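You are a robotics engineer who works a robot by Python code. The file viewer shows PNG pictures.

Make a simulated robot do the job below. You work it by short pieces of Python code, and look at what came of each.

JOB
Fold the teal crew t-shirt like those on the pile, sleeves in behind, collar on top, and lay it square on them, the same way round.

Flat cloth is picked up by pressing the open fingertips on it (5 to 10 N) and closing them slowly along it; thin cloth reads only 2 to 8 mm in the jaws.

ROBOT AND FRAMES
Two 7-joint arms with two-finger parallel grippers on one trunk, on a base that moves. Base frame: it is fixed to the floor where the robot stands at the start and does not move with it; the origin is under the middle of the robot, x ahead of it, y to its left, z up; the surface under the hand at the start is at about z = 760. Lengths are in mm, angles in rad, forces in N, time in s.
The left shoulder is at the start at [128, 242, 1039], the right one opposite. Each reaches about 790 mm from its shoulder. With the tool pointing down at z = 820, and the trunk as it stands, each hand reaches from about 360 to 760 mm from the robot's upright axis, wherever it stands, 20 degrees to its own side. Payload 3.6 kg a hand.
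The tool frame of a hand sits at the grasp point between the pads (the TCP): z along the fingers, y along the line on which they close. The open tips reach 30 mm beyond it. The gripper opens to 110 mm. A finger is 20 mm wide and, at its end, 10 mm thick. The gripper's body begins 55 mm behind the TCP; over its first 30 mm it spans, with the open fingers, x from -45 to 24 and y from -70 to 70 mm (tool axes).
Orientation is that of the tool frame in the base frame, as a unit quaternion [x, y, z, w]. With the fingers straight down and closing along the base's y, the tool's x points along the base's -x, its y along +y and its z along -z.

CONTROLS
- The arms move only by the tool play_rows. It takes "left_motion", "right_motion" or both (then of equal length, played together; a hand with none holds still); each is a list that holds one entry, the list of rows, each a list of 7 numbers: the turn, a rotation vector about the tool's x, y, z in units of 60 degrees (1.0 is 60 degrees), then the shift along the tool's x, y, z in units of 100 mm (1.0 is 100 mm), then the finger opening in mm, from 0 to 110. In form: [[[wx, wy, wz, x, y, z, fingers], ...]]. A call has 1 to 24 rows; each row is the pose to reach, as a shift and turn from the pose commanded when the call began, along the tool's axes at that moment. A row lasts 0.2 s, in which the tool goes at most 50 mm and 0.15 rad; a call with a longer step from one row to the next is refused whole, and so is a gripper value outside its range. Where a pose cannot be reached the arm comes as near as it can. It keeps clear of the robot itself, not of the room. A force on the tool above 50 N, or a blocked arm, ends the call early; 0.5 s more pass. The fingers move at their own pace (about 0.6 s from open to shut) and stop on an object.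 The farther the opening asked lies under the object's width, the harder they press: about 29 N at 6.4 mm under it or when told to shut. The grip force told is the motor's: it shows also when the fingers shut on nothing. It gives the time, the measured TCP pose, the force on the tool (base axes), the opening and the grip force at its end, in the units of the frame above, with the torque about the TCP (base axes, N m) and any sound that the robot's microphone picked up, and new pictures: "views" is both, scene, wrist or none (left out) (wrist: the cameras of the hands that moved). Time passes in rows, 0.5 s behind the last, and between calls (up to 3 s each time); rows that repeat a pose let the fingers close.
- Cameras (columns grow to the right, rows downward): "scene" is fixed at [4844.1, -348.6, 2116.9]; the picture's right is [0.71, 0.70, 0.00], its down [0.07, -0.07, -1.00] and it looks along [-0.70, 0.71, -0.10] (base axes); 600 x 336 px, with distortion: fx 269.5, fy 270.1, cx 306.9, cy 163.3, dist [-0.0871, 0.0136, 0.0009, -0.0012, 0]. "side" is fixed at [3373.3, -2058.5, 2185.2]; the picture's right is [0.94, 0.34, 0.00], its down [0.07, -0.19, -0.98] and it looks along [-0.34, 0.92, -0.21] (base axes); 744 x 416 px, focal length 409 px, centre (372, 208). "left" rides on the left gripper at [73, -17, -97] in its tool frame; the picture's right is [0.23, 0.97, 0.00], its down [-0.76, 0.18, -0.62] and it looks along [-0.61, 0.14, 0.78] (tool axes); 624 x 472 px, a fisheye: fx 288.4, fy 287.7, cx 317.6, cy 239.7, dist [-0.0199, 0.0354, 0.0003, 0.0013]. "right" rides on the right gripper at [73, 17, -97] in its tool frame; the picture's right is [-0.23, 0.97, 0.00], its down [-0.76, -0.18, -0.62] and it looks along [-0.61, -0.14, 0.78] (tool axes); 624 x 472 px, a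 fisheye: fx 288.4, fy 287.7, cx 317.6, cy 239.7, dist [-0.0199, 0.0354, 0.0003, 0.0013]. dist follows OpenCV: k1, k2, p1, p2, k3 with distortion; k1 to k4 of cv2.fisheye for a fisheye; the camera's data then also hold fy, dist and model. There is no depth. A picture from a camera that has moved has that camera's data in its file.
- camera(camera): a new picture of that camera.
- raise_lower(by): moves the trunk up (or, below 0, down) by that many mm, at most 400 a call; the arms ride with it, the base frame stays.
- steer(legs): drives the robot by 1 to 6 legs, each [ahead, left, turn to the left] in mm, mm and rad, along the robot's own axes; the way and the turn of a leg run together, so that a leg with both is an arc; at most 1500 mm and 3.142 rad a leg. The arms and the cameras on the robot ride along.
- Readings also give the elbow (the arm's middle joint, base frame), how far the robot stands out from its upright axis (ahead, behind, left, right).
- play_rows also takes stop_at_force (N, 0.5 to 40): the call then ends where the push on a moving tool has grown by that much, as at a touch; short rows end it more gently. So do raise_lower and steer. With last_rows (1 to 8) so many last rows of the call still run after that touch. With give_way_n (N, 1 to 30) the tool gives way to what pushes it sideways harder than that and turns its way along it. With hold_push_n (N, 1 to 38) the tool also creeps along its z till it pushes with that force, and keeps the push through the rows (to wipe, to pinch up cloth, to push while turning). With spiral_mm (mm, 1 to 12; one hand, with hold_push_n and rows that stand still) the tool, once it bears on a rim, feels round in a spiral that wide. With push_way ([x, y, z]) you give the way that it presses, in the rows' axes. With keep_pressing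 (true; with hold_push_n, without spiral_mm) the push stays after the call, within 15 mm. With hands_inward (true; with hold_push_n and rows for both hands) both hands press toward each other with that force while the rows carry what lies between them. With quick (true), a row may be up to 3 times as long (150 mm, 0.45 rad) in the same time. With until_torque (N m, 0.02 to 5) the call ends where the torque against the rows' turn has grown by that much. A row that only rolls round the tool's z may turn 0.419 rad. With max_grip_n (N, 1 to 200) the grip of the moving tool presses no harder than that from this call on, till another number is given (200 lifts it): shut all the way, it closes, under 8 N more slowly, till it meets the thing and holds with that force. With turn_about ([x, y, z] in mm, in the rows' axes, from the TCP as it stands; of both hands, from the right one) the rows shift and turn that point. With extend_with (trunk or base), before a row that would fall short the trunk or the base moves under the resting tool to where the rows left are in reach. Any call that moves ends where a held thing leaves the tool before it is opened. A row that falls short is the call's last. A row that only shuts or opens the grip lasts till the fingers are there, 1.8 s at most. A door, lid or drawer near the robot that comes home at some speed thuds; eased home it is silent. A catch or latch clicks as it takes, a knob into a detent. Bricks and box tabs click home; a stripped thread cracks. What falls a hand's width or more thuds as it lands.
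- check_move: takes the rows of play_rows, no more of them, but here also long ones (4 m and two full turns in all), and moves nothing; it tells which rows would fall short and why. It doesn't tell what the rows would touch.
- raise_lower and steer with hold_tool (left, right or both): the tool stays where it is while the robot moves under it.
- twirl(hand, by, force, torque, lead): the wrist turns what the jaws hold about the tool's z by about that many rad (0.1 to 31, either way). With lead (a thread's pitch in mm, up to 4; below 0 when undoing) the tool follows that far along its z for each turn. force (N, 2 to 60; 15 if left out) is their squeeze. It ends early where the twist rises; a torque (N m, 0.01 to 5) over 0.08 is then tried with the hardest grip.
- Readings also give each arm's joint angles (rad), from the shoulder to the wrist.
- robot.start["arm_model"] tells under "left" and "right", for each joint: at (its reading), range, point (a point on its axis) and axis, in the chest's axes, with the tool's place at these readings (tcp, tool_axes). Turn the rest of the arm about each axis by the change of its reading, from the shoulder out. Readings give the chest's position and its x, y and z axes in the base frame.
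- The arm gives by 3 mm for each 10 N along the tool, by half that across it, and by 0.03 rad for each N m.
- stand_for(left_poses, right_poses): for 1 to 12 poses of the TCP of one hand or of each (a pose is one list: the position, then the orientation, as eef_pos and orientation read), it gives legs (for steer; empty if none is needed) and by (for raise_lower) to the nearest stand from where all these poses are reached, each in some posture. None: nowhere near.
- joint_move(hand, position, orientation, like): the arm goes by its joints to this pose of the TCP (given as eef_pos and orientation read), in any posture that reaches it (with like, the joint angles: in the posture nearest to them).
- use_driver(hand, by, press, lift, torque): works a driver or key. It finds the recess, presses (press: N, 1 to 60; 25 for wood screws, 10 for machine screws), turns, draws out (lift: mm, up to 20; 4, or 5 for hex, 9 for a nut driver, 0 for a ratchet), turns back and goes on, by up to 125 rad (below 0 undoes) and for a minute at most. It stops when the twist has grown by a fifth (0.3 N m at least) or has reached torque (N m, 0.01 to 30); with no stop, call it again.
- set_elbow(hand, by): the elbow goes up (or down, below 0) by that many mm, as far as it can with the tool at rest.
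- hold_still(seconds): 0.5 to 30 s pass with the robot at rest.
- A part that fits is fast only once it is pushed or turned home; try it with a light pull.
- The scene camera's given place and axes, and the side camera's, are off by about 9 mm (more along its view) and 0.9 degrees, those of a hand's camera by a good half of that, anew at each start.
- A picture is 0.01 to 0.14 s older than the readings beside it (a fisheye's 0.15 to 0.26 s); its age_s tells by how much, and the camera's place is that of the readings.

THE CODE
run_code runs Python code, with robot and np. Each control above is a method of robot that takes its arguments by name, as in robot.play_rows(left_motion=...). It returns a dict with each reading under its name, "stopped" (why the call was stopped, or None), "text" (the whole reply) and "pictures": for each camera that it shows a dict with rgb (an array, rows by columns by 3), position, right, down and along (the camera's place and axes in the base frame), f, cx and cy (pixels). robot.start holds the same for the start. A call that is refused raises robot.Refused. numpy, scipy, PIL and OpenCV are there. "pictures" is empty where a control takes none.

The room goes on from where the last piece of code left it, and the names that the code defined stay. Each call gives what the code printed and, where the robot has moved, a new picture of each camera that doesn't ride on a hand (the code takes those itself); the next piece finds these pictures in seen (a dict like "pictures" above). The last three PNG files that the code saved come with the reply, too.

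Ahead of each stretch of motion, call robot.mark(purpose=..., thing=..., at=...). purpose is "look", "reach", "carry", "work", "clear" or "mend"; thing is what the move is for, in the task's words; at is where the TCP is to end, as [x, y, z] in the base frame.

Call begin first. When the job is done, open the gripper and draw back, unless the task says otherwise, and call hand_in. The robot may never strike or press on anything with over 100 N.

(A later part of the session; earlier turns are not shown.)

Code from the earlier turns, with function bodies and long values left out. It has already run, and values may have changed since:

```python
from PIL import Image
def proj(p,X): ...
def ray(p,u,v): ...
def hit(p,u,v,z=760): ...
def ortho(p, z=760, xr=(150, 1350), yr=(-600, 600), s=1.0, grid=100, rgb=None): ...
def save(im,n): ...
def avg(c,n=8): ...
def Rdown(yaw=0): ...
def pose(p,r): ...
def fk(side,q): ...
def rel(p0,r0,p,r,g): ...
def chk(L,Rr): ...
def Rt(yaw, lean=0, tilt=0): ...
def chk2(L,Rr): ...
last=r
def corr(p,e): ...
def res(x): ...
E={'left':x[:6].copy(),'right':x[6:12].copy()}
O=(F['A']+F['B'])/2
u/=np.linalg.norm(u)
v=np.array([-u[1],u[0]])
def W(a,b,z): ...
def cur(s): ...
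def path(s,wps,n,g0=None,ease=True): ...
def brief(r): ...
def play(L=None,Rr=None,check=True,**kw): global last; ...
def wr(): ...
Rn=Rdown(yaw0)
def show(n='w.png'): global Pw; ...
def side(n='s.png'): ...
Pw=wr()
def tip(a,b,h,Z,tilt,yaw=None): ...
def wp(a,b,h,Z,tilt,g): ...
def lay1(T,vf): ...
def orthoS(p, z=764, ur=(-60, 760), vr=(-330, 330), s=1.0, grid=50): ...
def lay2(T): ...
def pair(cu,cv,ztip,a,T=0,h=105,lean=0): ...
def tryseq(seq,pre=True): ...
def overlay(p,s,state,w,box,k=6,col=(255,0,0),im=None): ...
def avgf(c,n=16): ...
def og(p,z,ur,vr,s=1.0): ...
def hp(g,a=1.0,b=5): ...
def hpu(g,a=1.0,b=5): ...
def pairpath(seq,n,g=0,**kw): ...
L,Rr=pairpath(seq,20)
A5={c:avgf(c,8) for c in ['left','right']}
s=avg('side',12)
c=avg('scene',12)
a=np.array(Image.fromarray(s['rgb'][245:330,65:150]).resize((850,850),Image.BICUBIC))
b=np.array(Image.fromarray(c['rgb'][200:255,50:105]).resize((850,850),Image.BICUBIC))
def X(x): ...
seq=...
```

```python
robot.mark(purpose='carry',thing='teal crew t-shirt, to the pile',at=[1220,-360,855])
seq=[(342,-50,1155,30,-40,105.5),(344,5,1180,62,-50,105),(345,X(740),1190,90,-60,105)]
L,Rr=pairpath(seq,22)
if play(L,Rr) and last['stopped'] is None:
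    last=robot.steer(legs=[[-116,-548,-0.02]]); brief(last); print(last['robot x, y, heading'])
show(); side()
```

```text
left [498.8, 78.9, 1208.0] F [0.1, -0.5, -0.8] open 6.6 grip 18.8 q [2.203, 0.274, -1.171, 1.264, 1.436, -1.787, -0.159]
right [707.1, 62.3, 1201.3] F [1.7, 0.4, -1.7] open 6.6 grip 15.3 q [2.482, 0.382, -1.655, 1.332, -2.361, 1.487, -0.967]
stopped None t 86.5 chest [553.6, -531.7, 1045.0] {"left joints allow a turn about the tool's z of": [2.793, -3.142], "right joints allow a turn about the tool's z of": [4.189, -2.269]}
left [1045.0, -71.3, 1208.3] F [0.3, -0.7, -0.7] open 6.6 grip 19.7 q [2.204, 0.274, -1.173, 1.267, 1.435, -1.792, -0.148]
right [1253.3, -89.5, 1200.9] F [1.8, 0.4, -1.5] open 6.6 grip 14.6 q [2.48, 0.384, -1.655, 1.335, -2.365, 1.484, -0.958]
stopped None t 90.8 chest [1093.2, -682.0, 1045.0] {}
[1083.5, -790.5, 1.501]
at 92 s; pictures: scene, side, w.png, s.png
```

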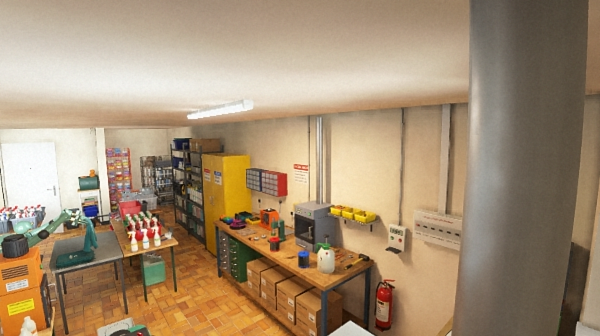

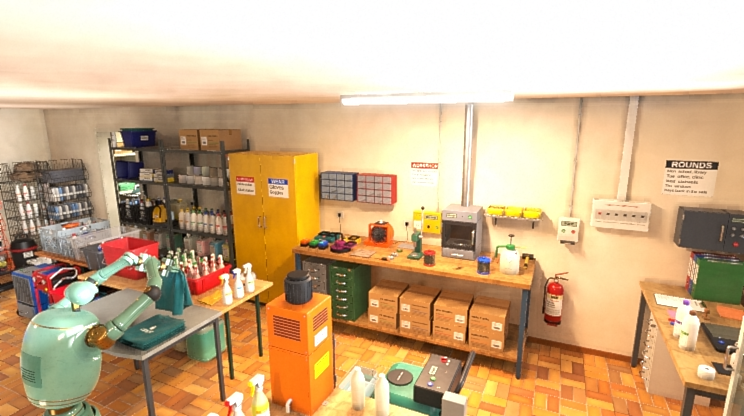

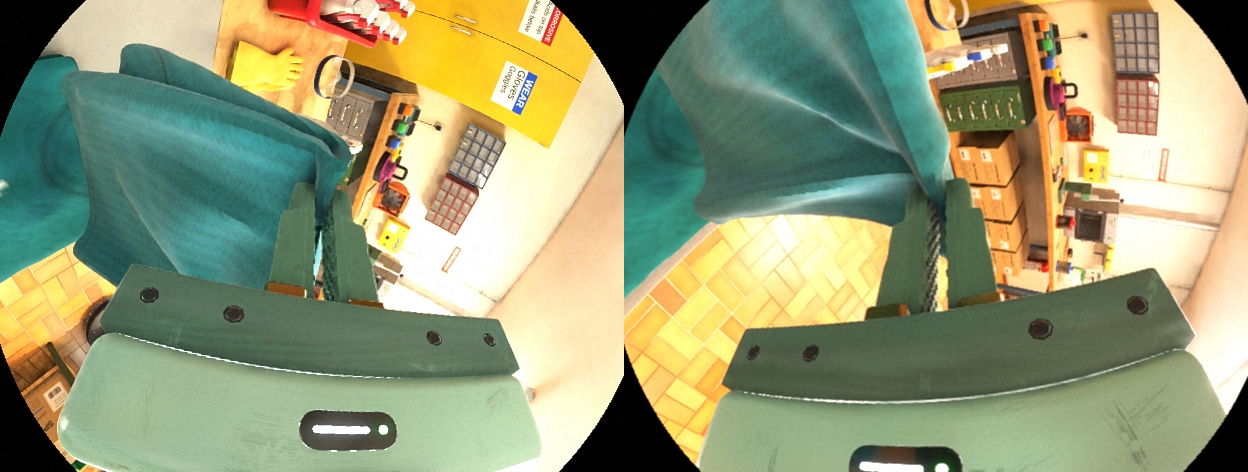

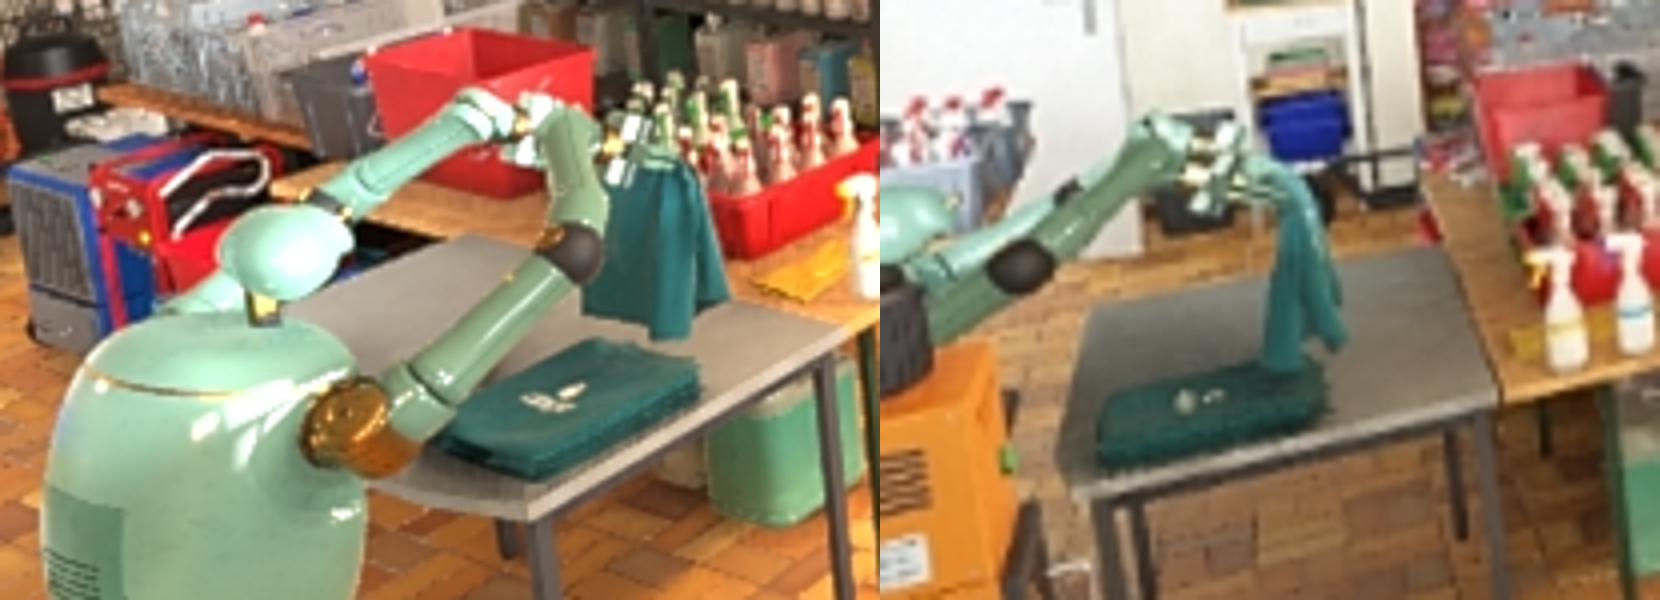

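```python
save(np.hstack([orthoS(Pw[c],z=815,ur=(680,1110),vr=(-330,230),s=1.5) for c in ['left','right']]),'o.png')
for s in ['left','right']:
    p,r=cur(s); t=p+r.apply([0,0,30]); print(s,(t[:2]-O)@u,(t[:2]-O)@v,t[2])
rb=np.array(last['robot x, y, heading'][:2]); print((rb-O)@u,(rb-O)@v)
s=avg('side',12); c=avg('scene',12)
a=np.array(Image.fromarray(s['rgb'][255:355,115:215]).resize((800,800),Image.BICUBIC))
b=np.array(Image.fromarray(c['rgb'][205:275,45:115]).resize((800,800),Image.BICUBIC))
save(np.hstack([a,b]),'s.png')
```

```text
left 797.3835587312907 37.01626358460837 1193.4404379842172
right 1006.2361695845875 35.38550797535437 1185.9183887127901
892.7372047280148 -702.8972413428255
at 92 s; pictures: o.png, s.png
```

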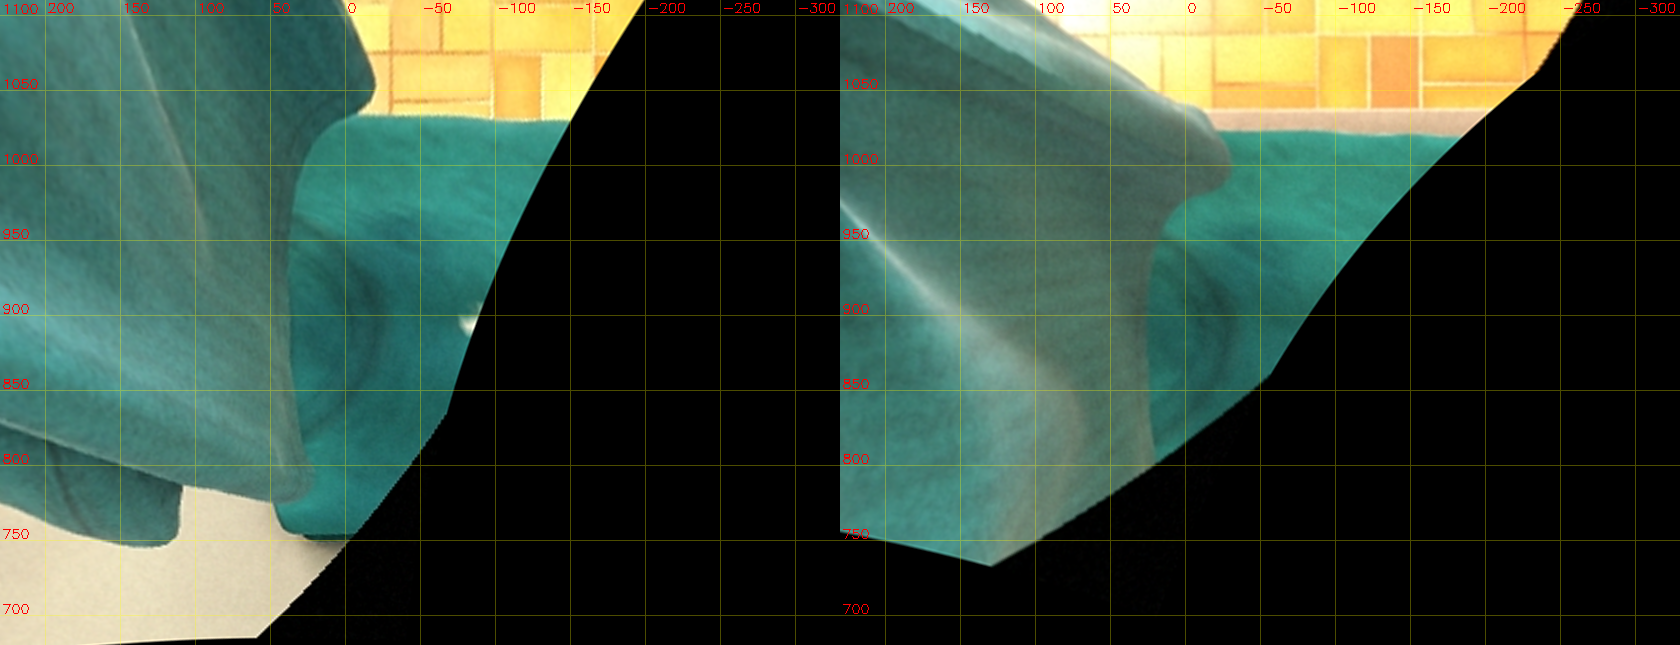

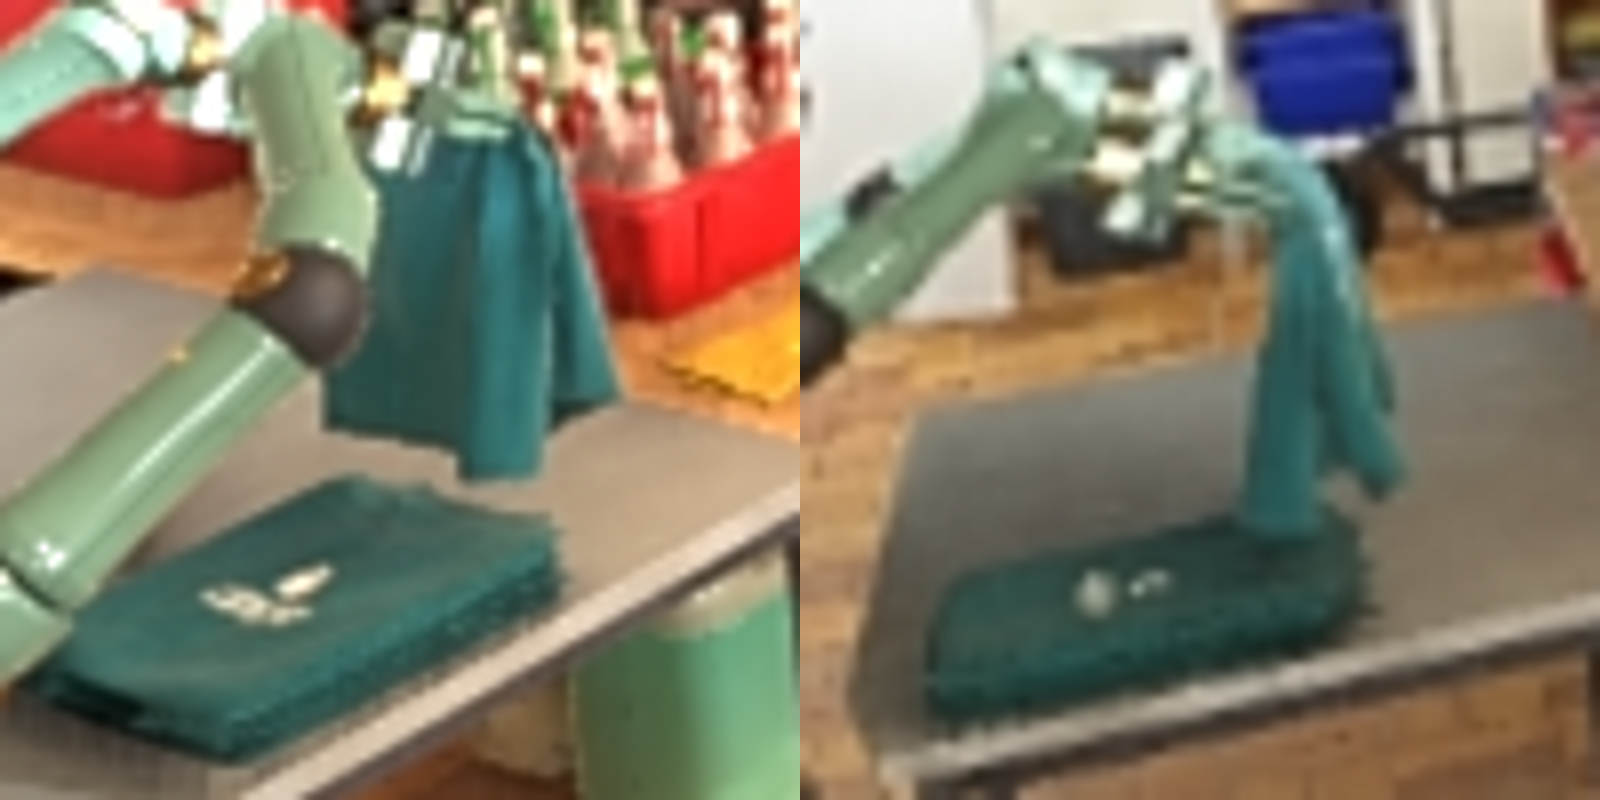

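```python
U=893
seq=[(U+3,95,1172,90,-63,105),(U,118,1135,90,-63,105),(U,50,1108,90,-59,105),(U,-30,1045,90,-54,105)]
L,Rr=pairpath(seq,18)
robot.mark(purpose='carry',thing='teal crew t-shirt, onto the pile',at=list(pair(U,-258,833,90,-29)[1][0]))
play(L,Rr); show()
def side2(n='s.png'):
    s=avg('side',8); c=avg('scene',8)
    a=np.array(Image.fromarray(s['rgb'][262:362,105:205]).resize((800,800),Image.BICUBIC))
    b=np.array(Image.fromarray(c['rgb'][212:282,42:112]).resize((800,800),Image.BICUBIC))
    save(np.hstack([a,b]),n)
side2()
save(np.hstack([orthoS(Pw[c],z=815,ur=(680,1110),vr=(-330,230),s=1.5) for c in ['left','right']]),'o.png')
```

```text
left [1030.2, -135.4, 1064.4] F [0.5, -0.6, -0.5] open 6.6 grip 19.3 q [1.995, 0.49, -1.274, 1.812, 1.48, -1.939, 0.262]
right [1239.5, -152.4, 1059.9] F [1.4, 0.7, -1.4] open 6.6 grip 14.9 q [2.367, 0.525, -1.749, 1.834, -2.534, 1.562, -0.611]
stopped None t 96.1 chest [1092.9, -682.1, 1045.5] {"left joints allow a turn about the tool's z of": [3.142, -2.793], "right joints allow a turn about the tool's z of": [3.84, -2.793]}
at 96 s; pictures: scene, side, w.png, s.png, o.png
```

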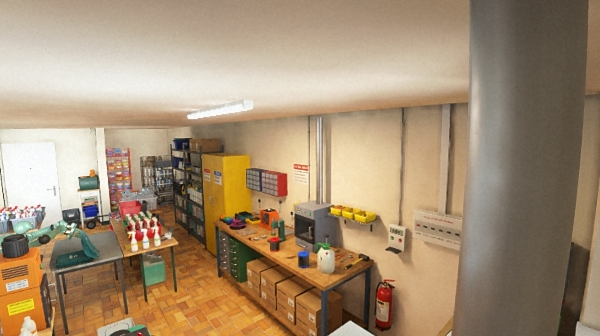

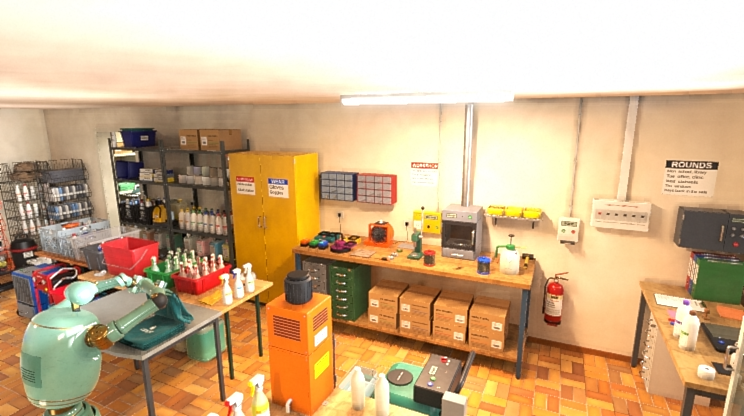

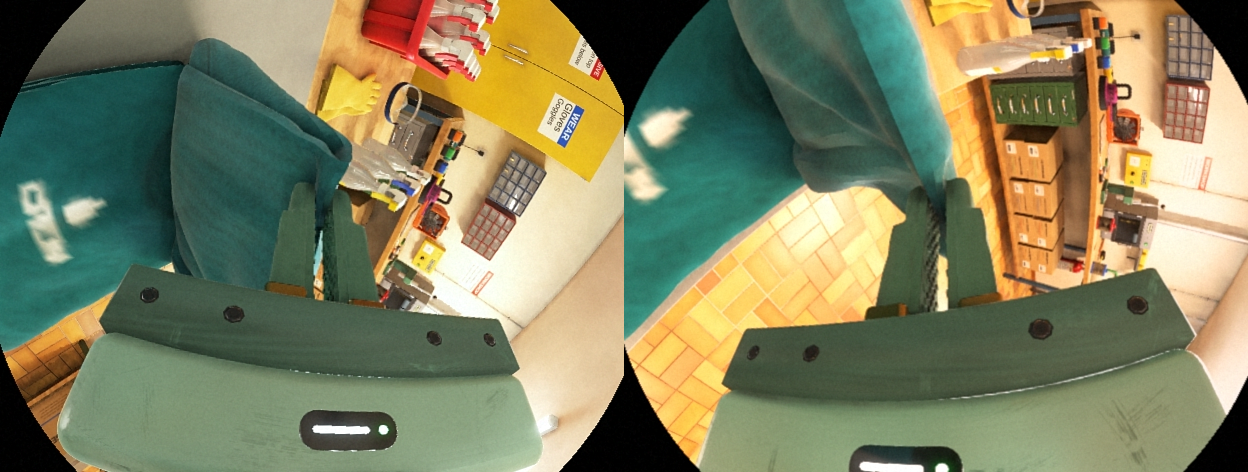

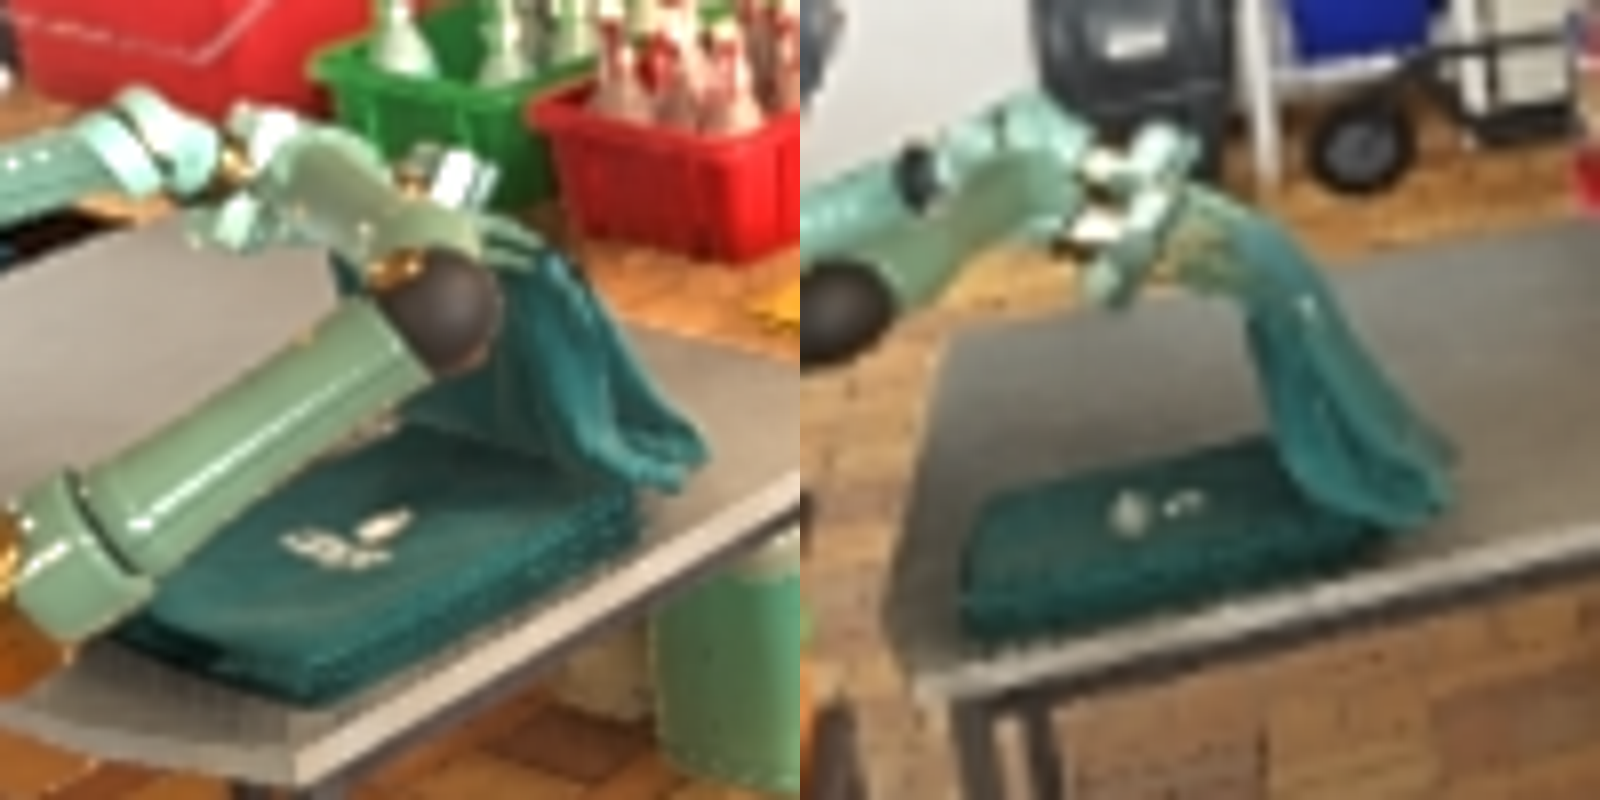

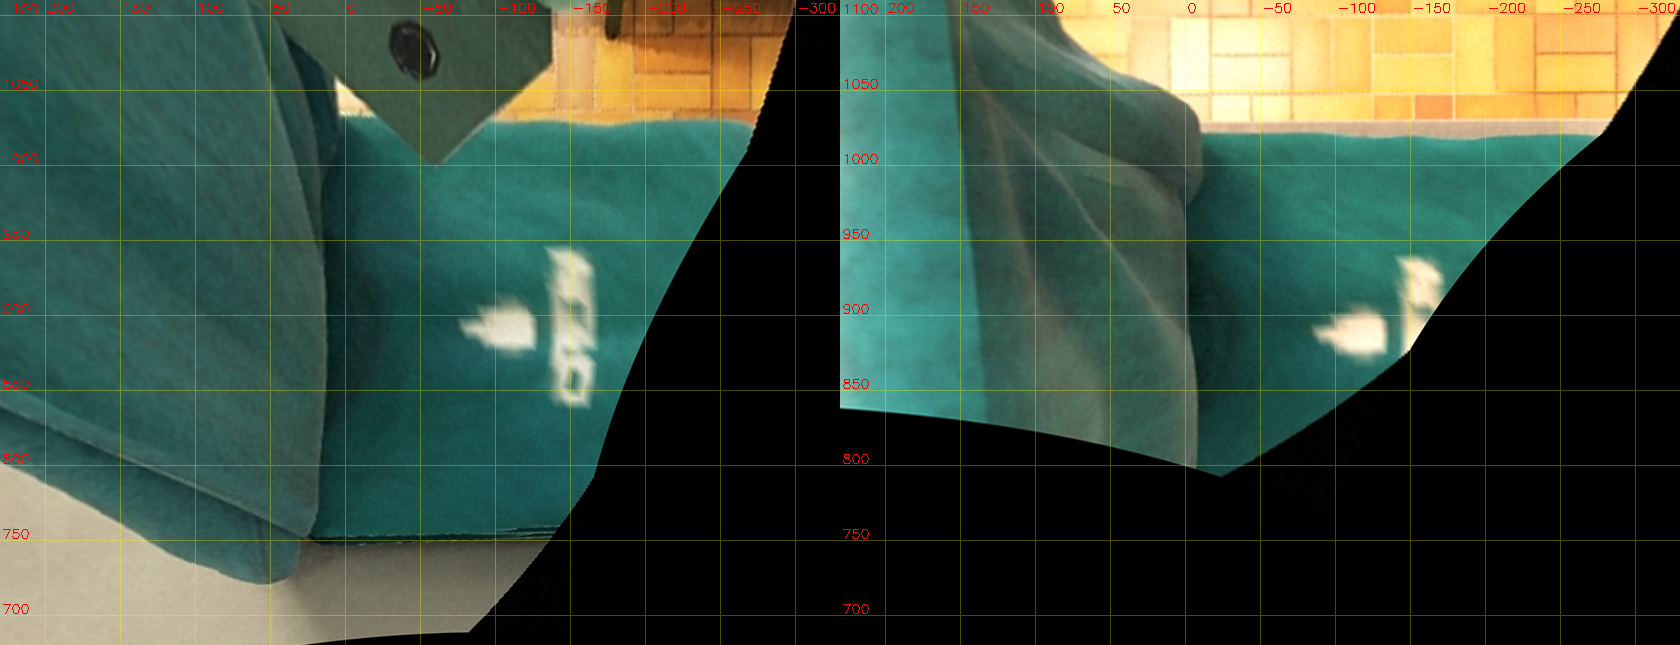

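```python
U=893
seq=[(U,-140,945,90,-46,105),(U,-222,866,90,-35,105),(U,-254,836,90,-29,105)]
L,Rr=pairpath(seq,18)
play(L,Rr); show(); side2()
save(np.hstack([orthoS(Pw[c],z=825,ur=(680,1110),vr=(-330,230),s=1.5) for c in ['left','right']]),'o.png')
```

```text
left [1012.5, -349.6, 866.4] F [0.5, 0.7, 0.6] open 6.6 grip 18.9 q [1.902, 0.576, -1.623, 2.464, 1.775, -2.077, 0.991]
right [1223.6, -366.1, 861.0] F [1.2, 0.7, 0.4] open 6.6 grip 14.3 q [2.131, 0.545, -1.859, 2.471, -2.597, 1.806, -0.154]
stopped None t 100.5 chest [1092.9, -682.2, 1045.5] {"left joints allow a turn about the tool's z of": [4.189, -1.92], "right joints allow a turn about the tool's z of": [3.491, -3.84]}
at 108 s; pictures: scene, side, w.png, s.png, o.png
```

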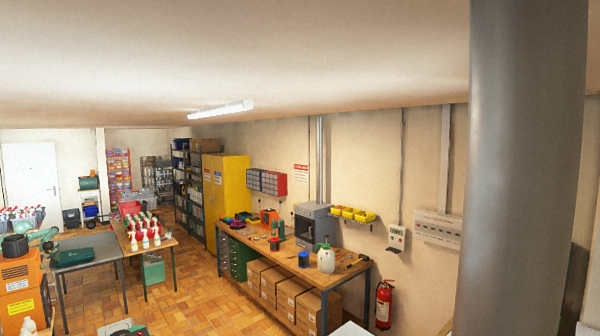

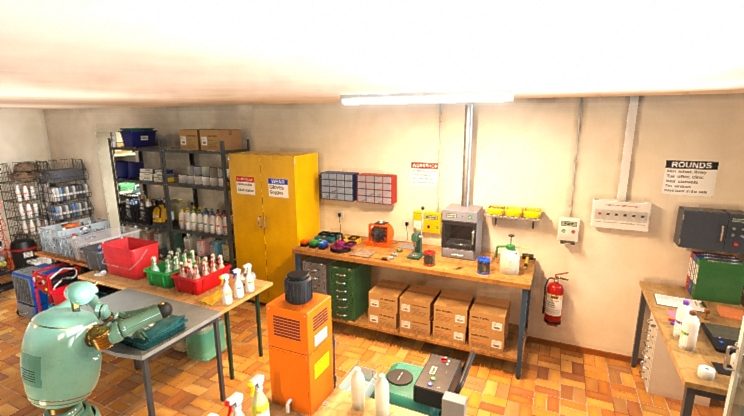

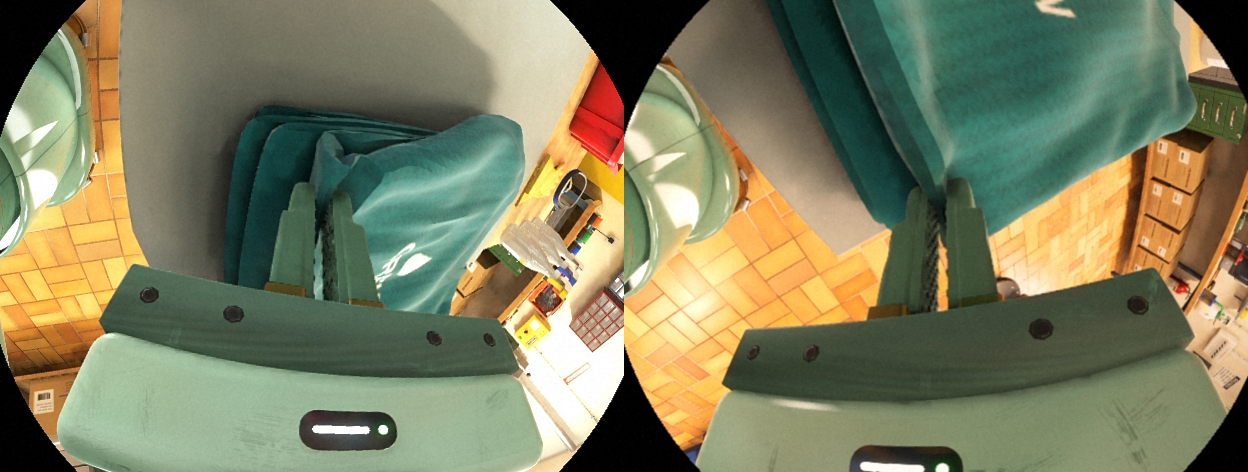

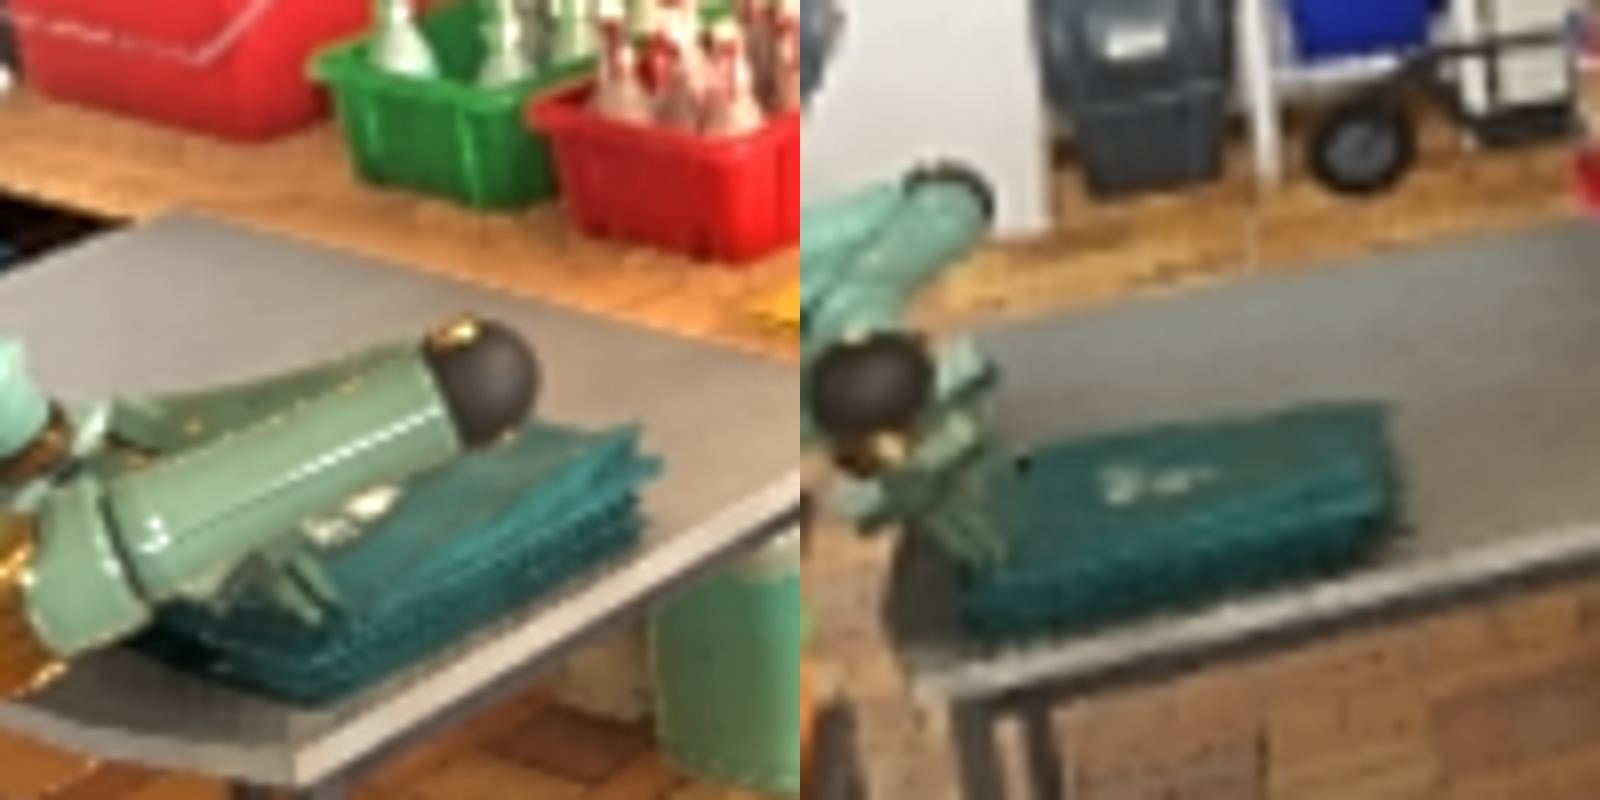

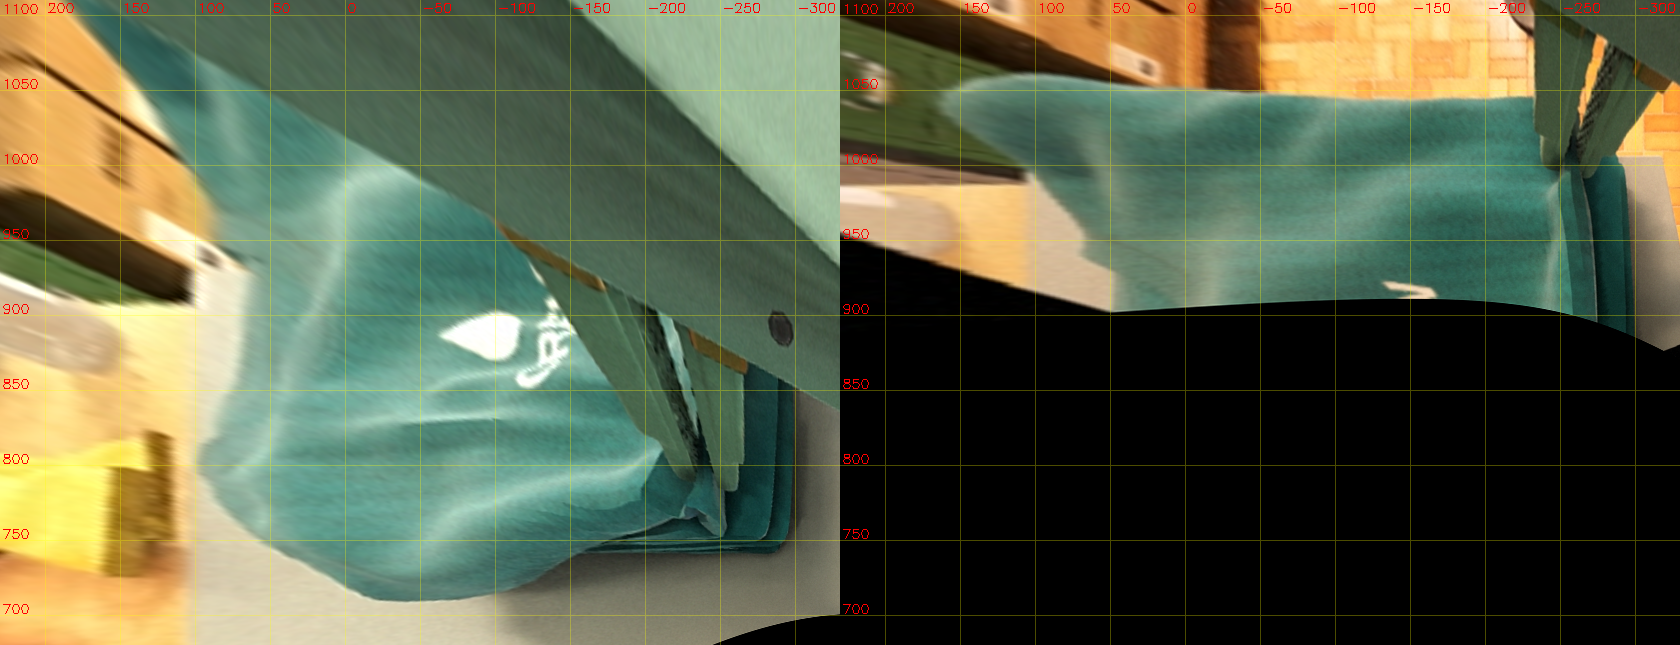

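```python
seq=[(U,-272,833,90,-21,105)]
L,Rr=pairpath(seq,5)
play(L,Rr); show(); side2()
save(np.hstack([orthoS(Pw[c],z=815,ur=(680,1110),vr=(-330,230),s=1.5) for c in ['left','right']]),'o.png')
```

```text
left [1012.5, -362.7, 863.7] F [0.1, 2.3, 3.7] open 6.9 grip 19.8 q [1.908, 0.581, -1.593, 2.433, 1.897, -2.019, 0.941]
right [1221.9, -379.7, 858.8] F [1.2, 1.7, 2.1] open 6.9 grip 15.4 q [2.098, 0.567, -1.794, 2.442, -2.438, 1.782, -0.209]
stopped None t 109.6 chest [1093.0, -682.3, 1045.6] {"left joints allow a turn about the tool's z of": [4.363, -2.094], "right joints allow a turn about the tool's z of": [3.665, -3.491]}
at 113 s; pictures: scene, side, w.png, s.png, o.png
```

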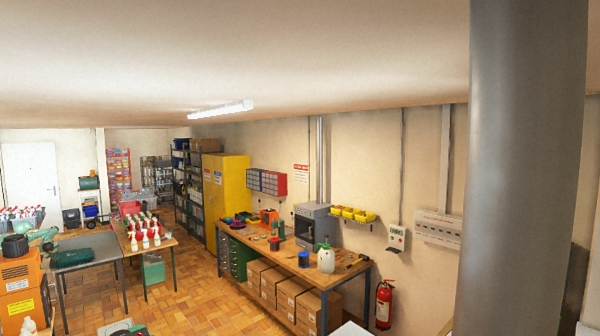

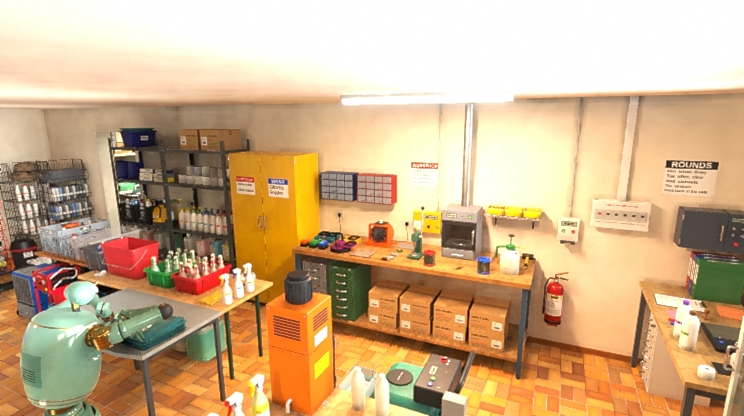

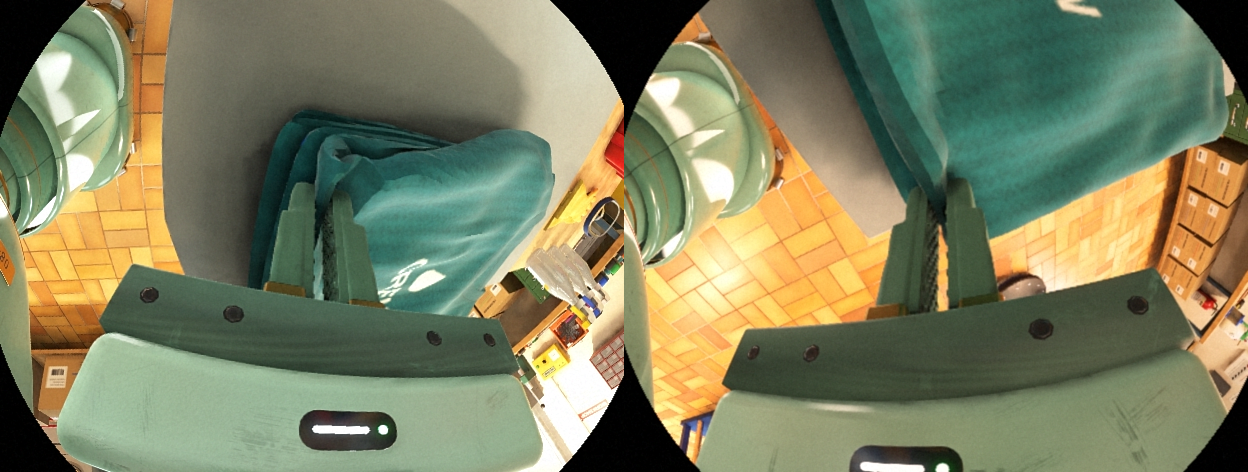

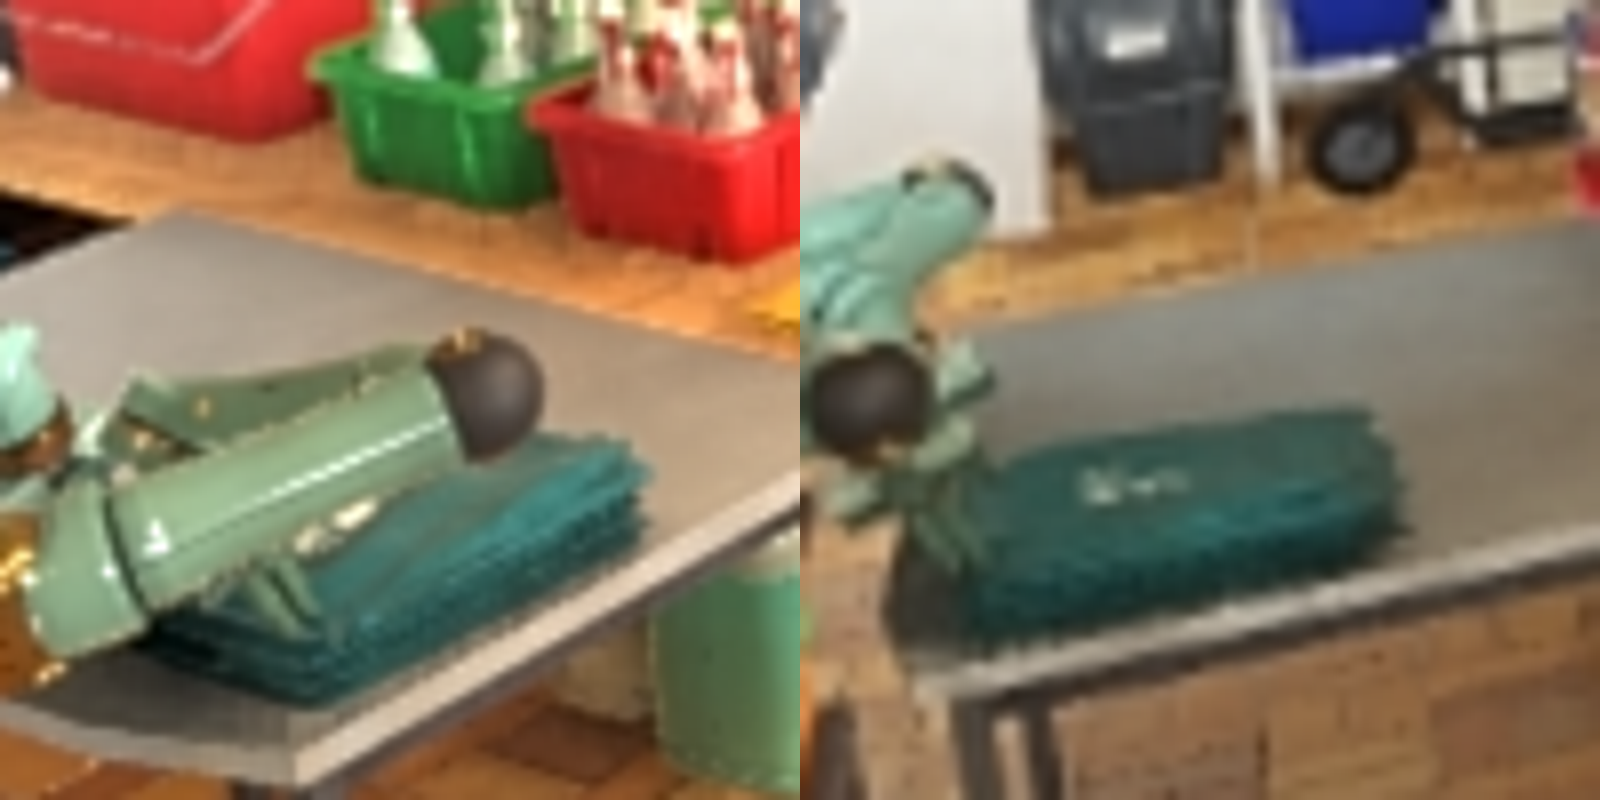

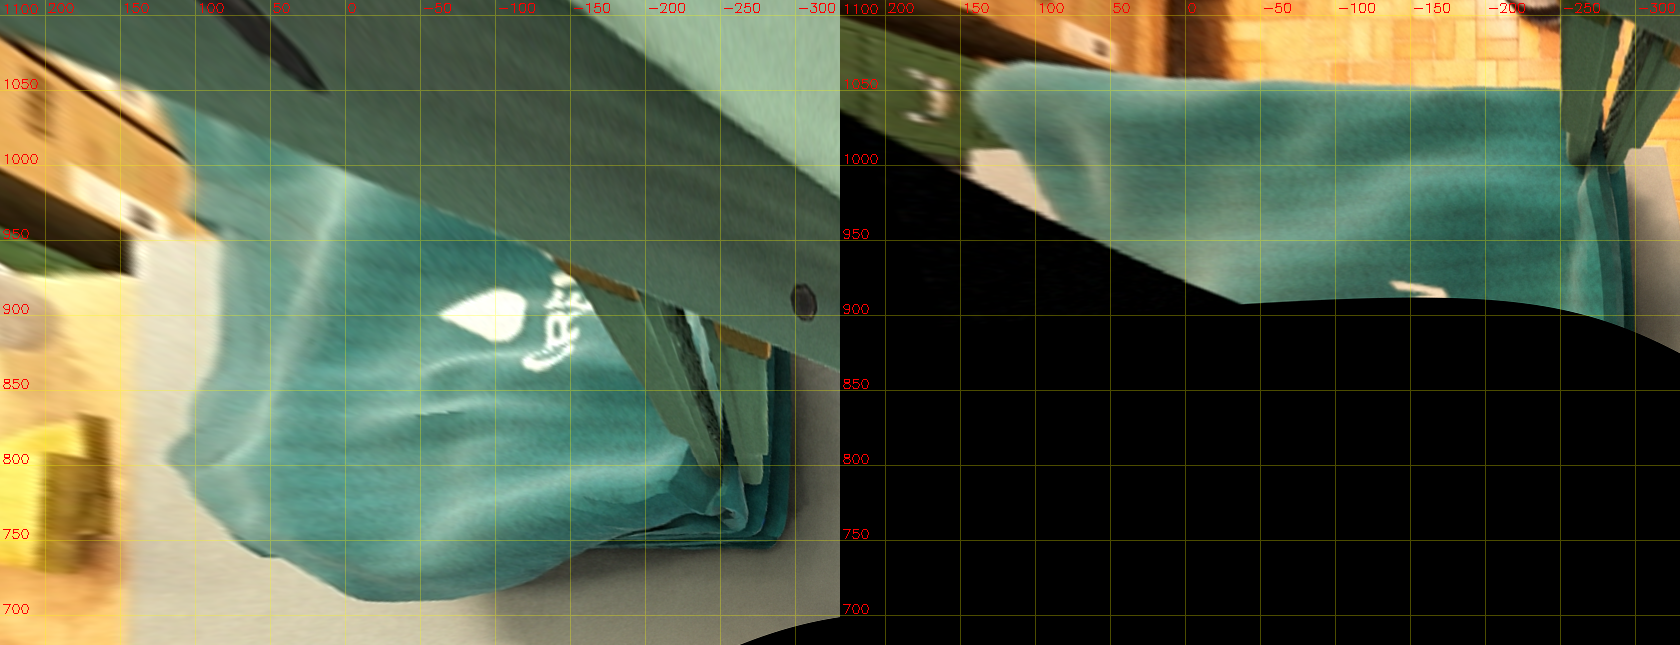

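```python
robot.mark(purpose='clear',thing='teal crew t-shirt on the pile',at=list(W(1010,-150,1040)))
ws=[(pair(U,-274,838,90,-20),18,1),(pair(U,-282,850,90,-15),32,1.8),(pair(U,-288,895,90,-6),40,3)]
L=path('left',[(w[0][0],w[0][1],g,t) for w,g,t in ws],8,ease=False); Rr=path('right',[(w[1][0],w[1][1],g,t) for w,g,t in ws],8,ease=False)
if play(L,Rr):
    L=path('left',[(W(770,-230,990),Rn,50),(W(750,-130,1040),Rn,60)],9); Rr=path('right',[(W(1005,-230,990),Rn,50),(W(1010,-150,1040),Rn,60)],9)
    play(L,Rr)
show(); side2()
save(np.hstack([orthoS(Pw[c],z=835,ur=(660,1110),vr=(-350,180),s=1.6) for c in ['left','right']]),'o.png')
```

```text
left [1012.0, -372.1, 926.9] F [-0.4, 0.0, 0.3] open 40.5 grip 0.1 q [2.065, 0.592, -1.471, 2.26, 2.388, -2.007, 0.759]
right [1221.6, -389.2, 922.2] F [0.4, 0.3, 0.0] open 40.8 grip 0.0 q [2.176, 0.611, -1.6, 2.281, -1.983, 1.854, -0.487]
stopped None t 114.9 chest [1093.0, -682.0, 1044.7] {"left joints allow a turn about the tool's z of": [4.363, -2.967], "right joints allow a turn about the tool's z of": [4.014, -2.618]}
left [987.3, -208.3, 1039.4] F [0.3, -0.2, 0.0] open 60.6 grip 0.0 q [2.215, 0.461, -1.464, 1.41, 2.726, -2.377, 0.318]
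right [1244.6, -249.1, 1039.5] F [0.3, 0.1, 0.5] open 60.0 grip 0.1 q [2.398, 0.452, -1.716, 1.497, -1.827, 2.093, -1.237]
stopped None t 117.3 chest [1093.1, -682.1, 1045.1] {"left joints allow a turn about the tool's z of": [3.665, -3.142], "right joints allow a turn about the tool's z of": [4.712, -1.745]}
at 117 s; pictures: scene, side, w.png, s.png, o.png
```

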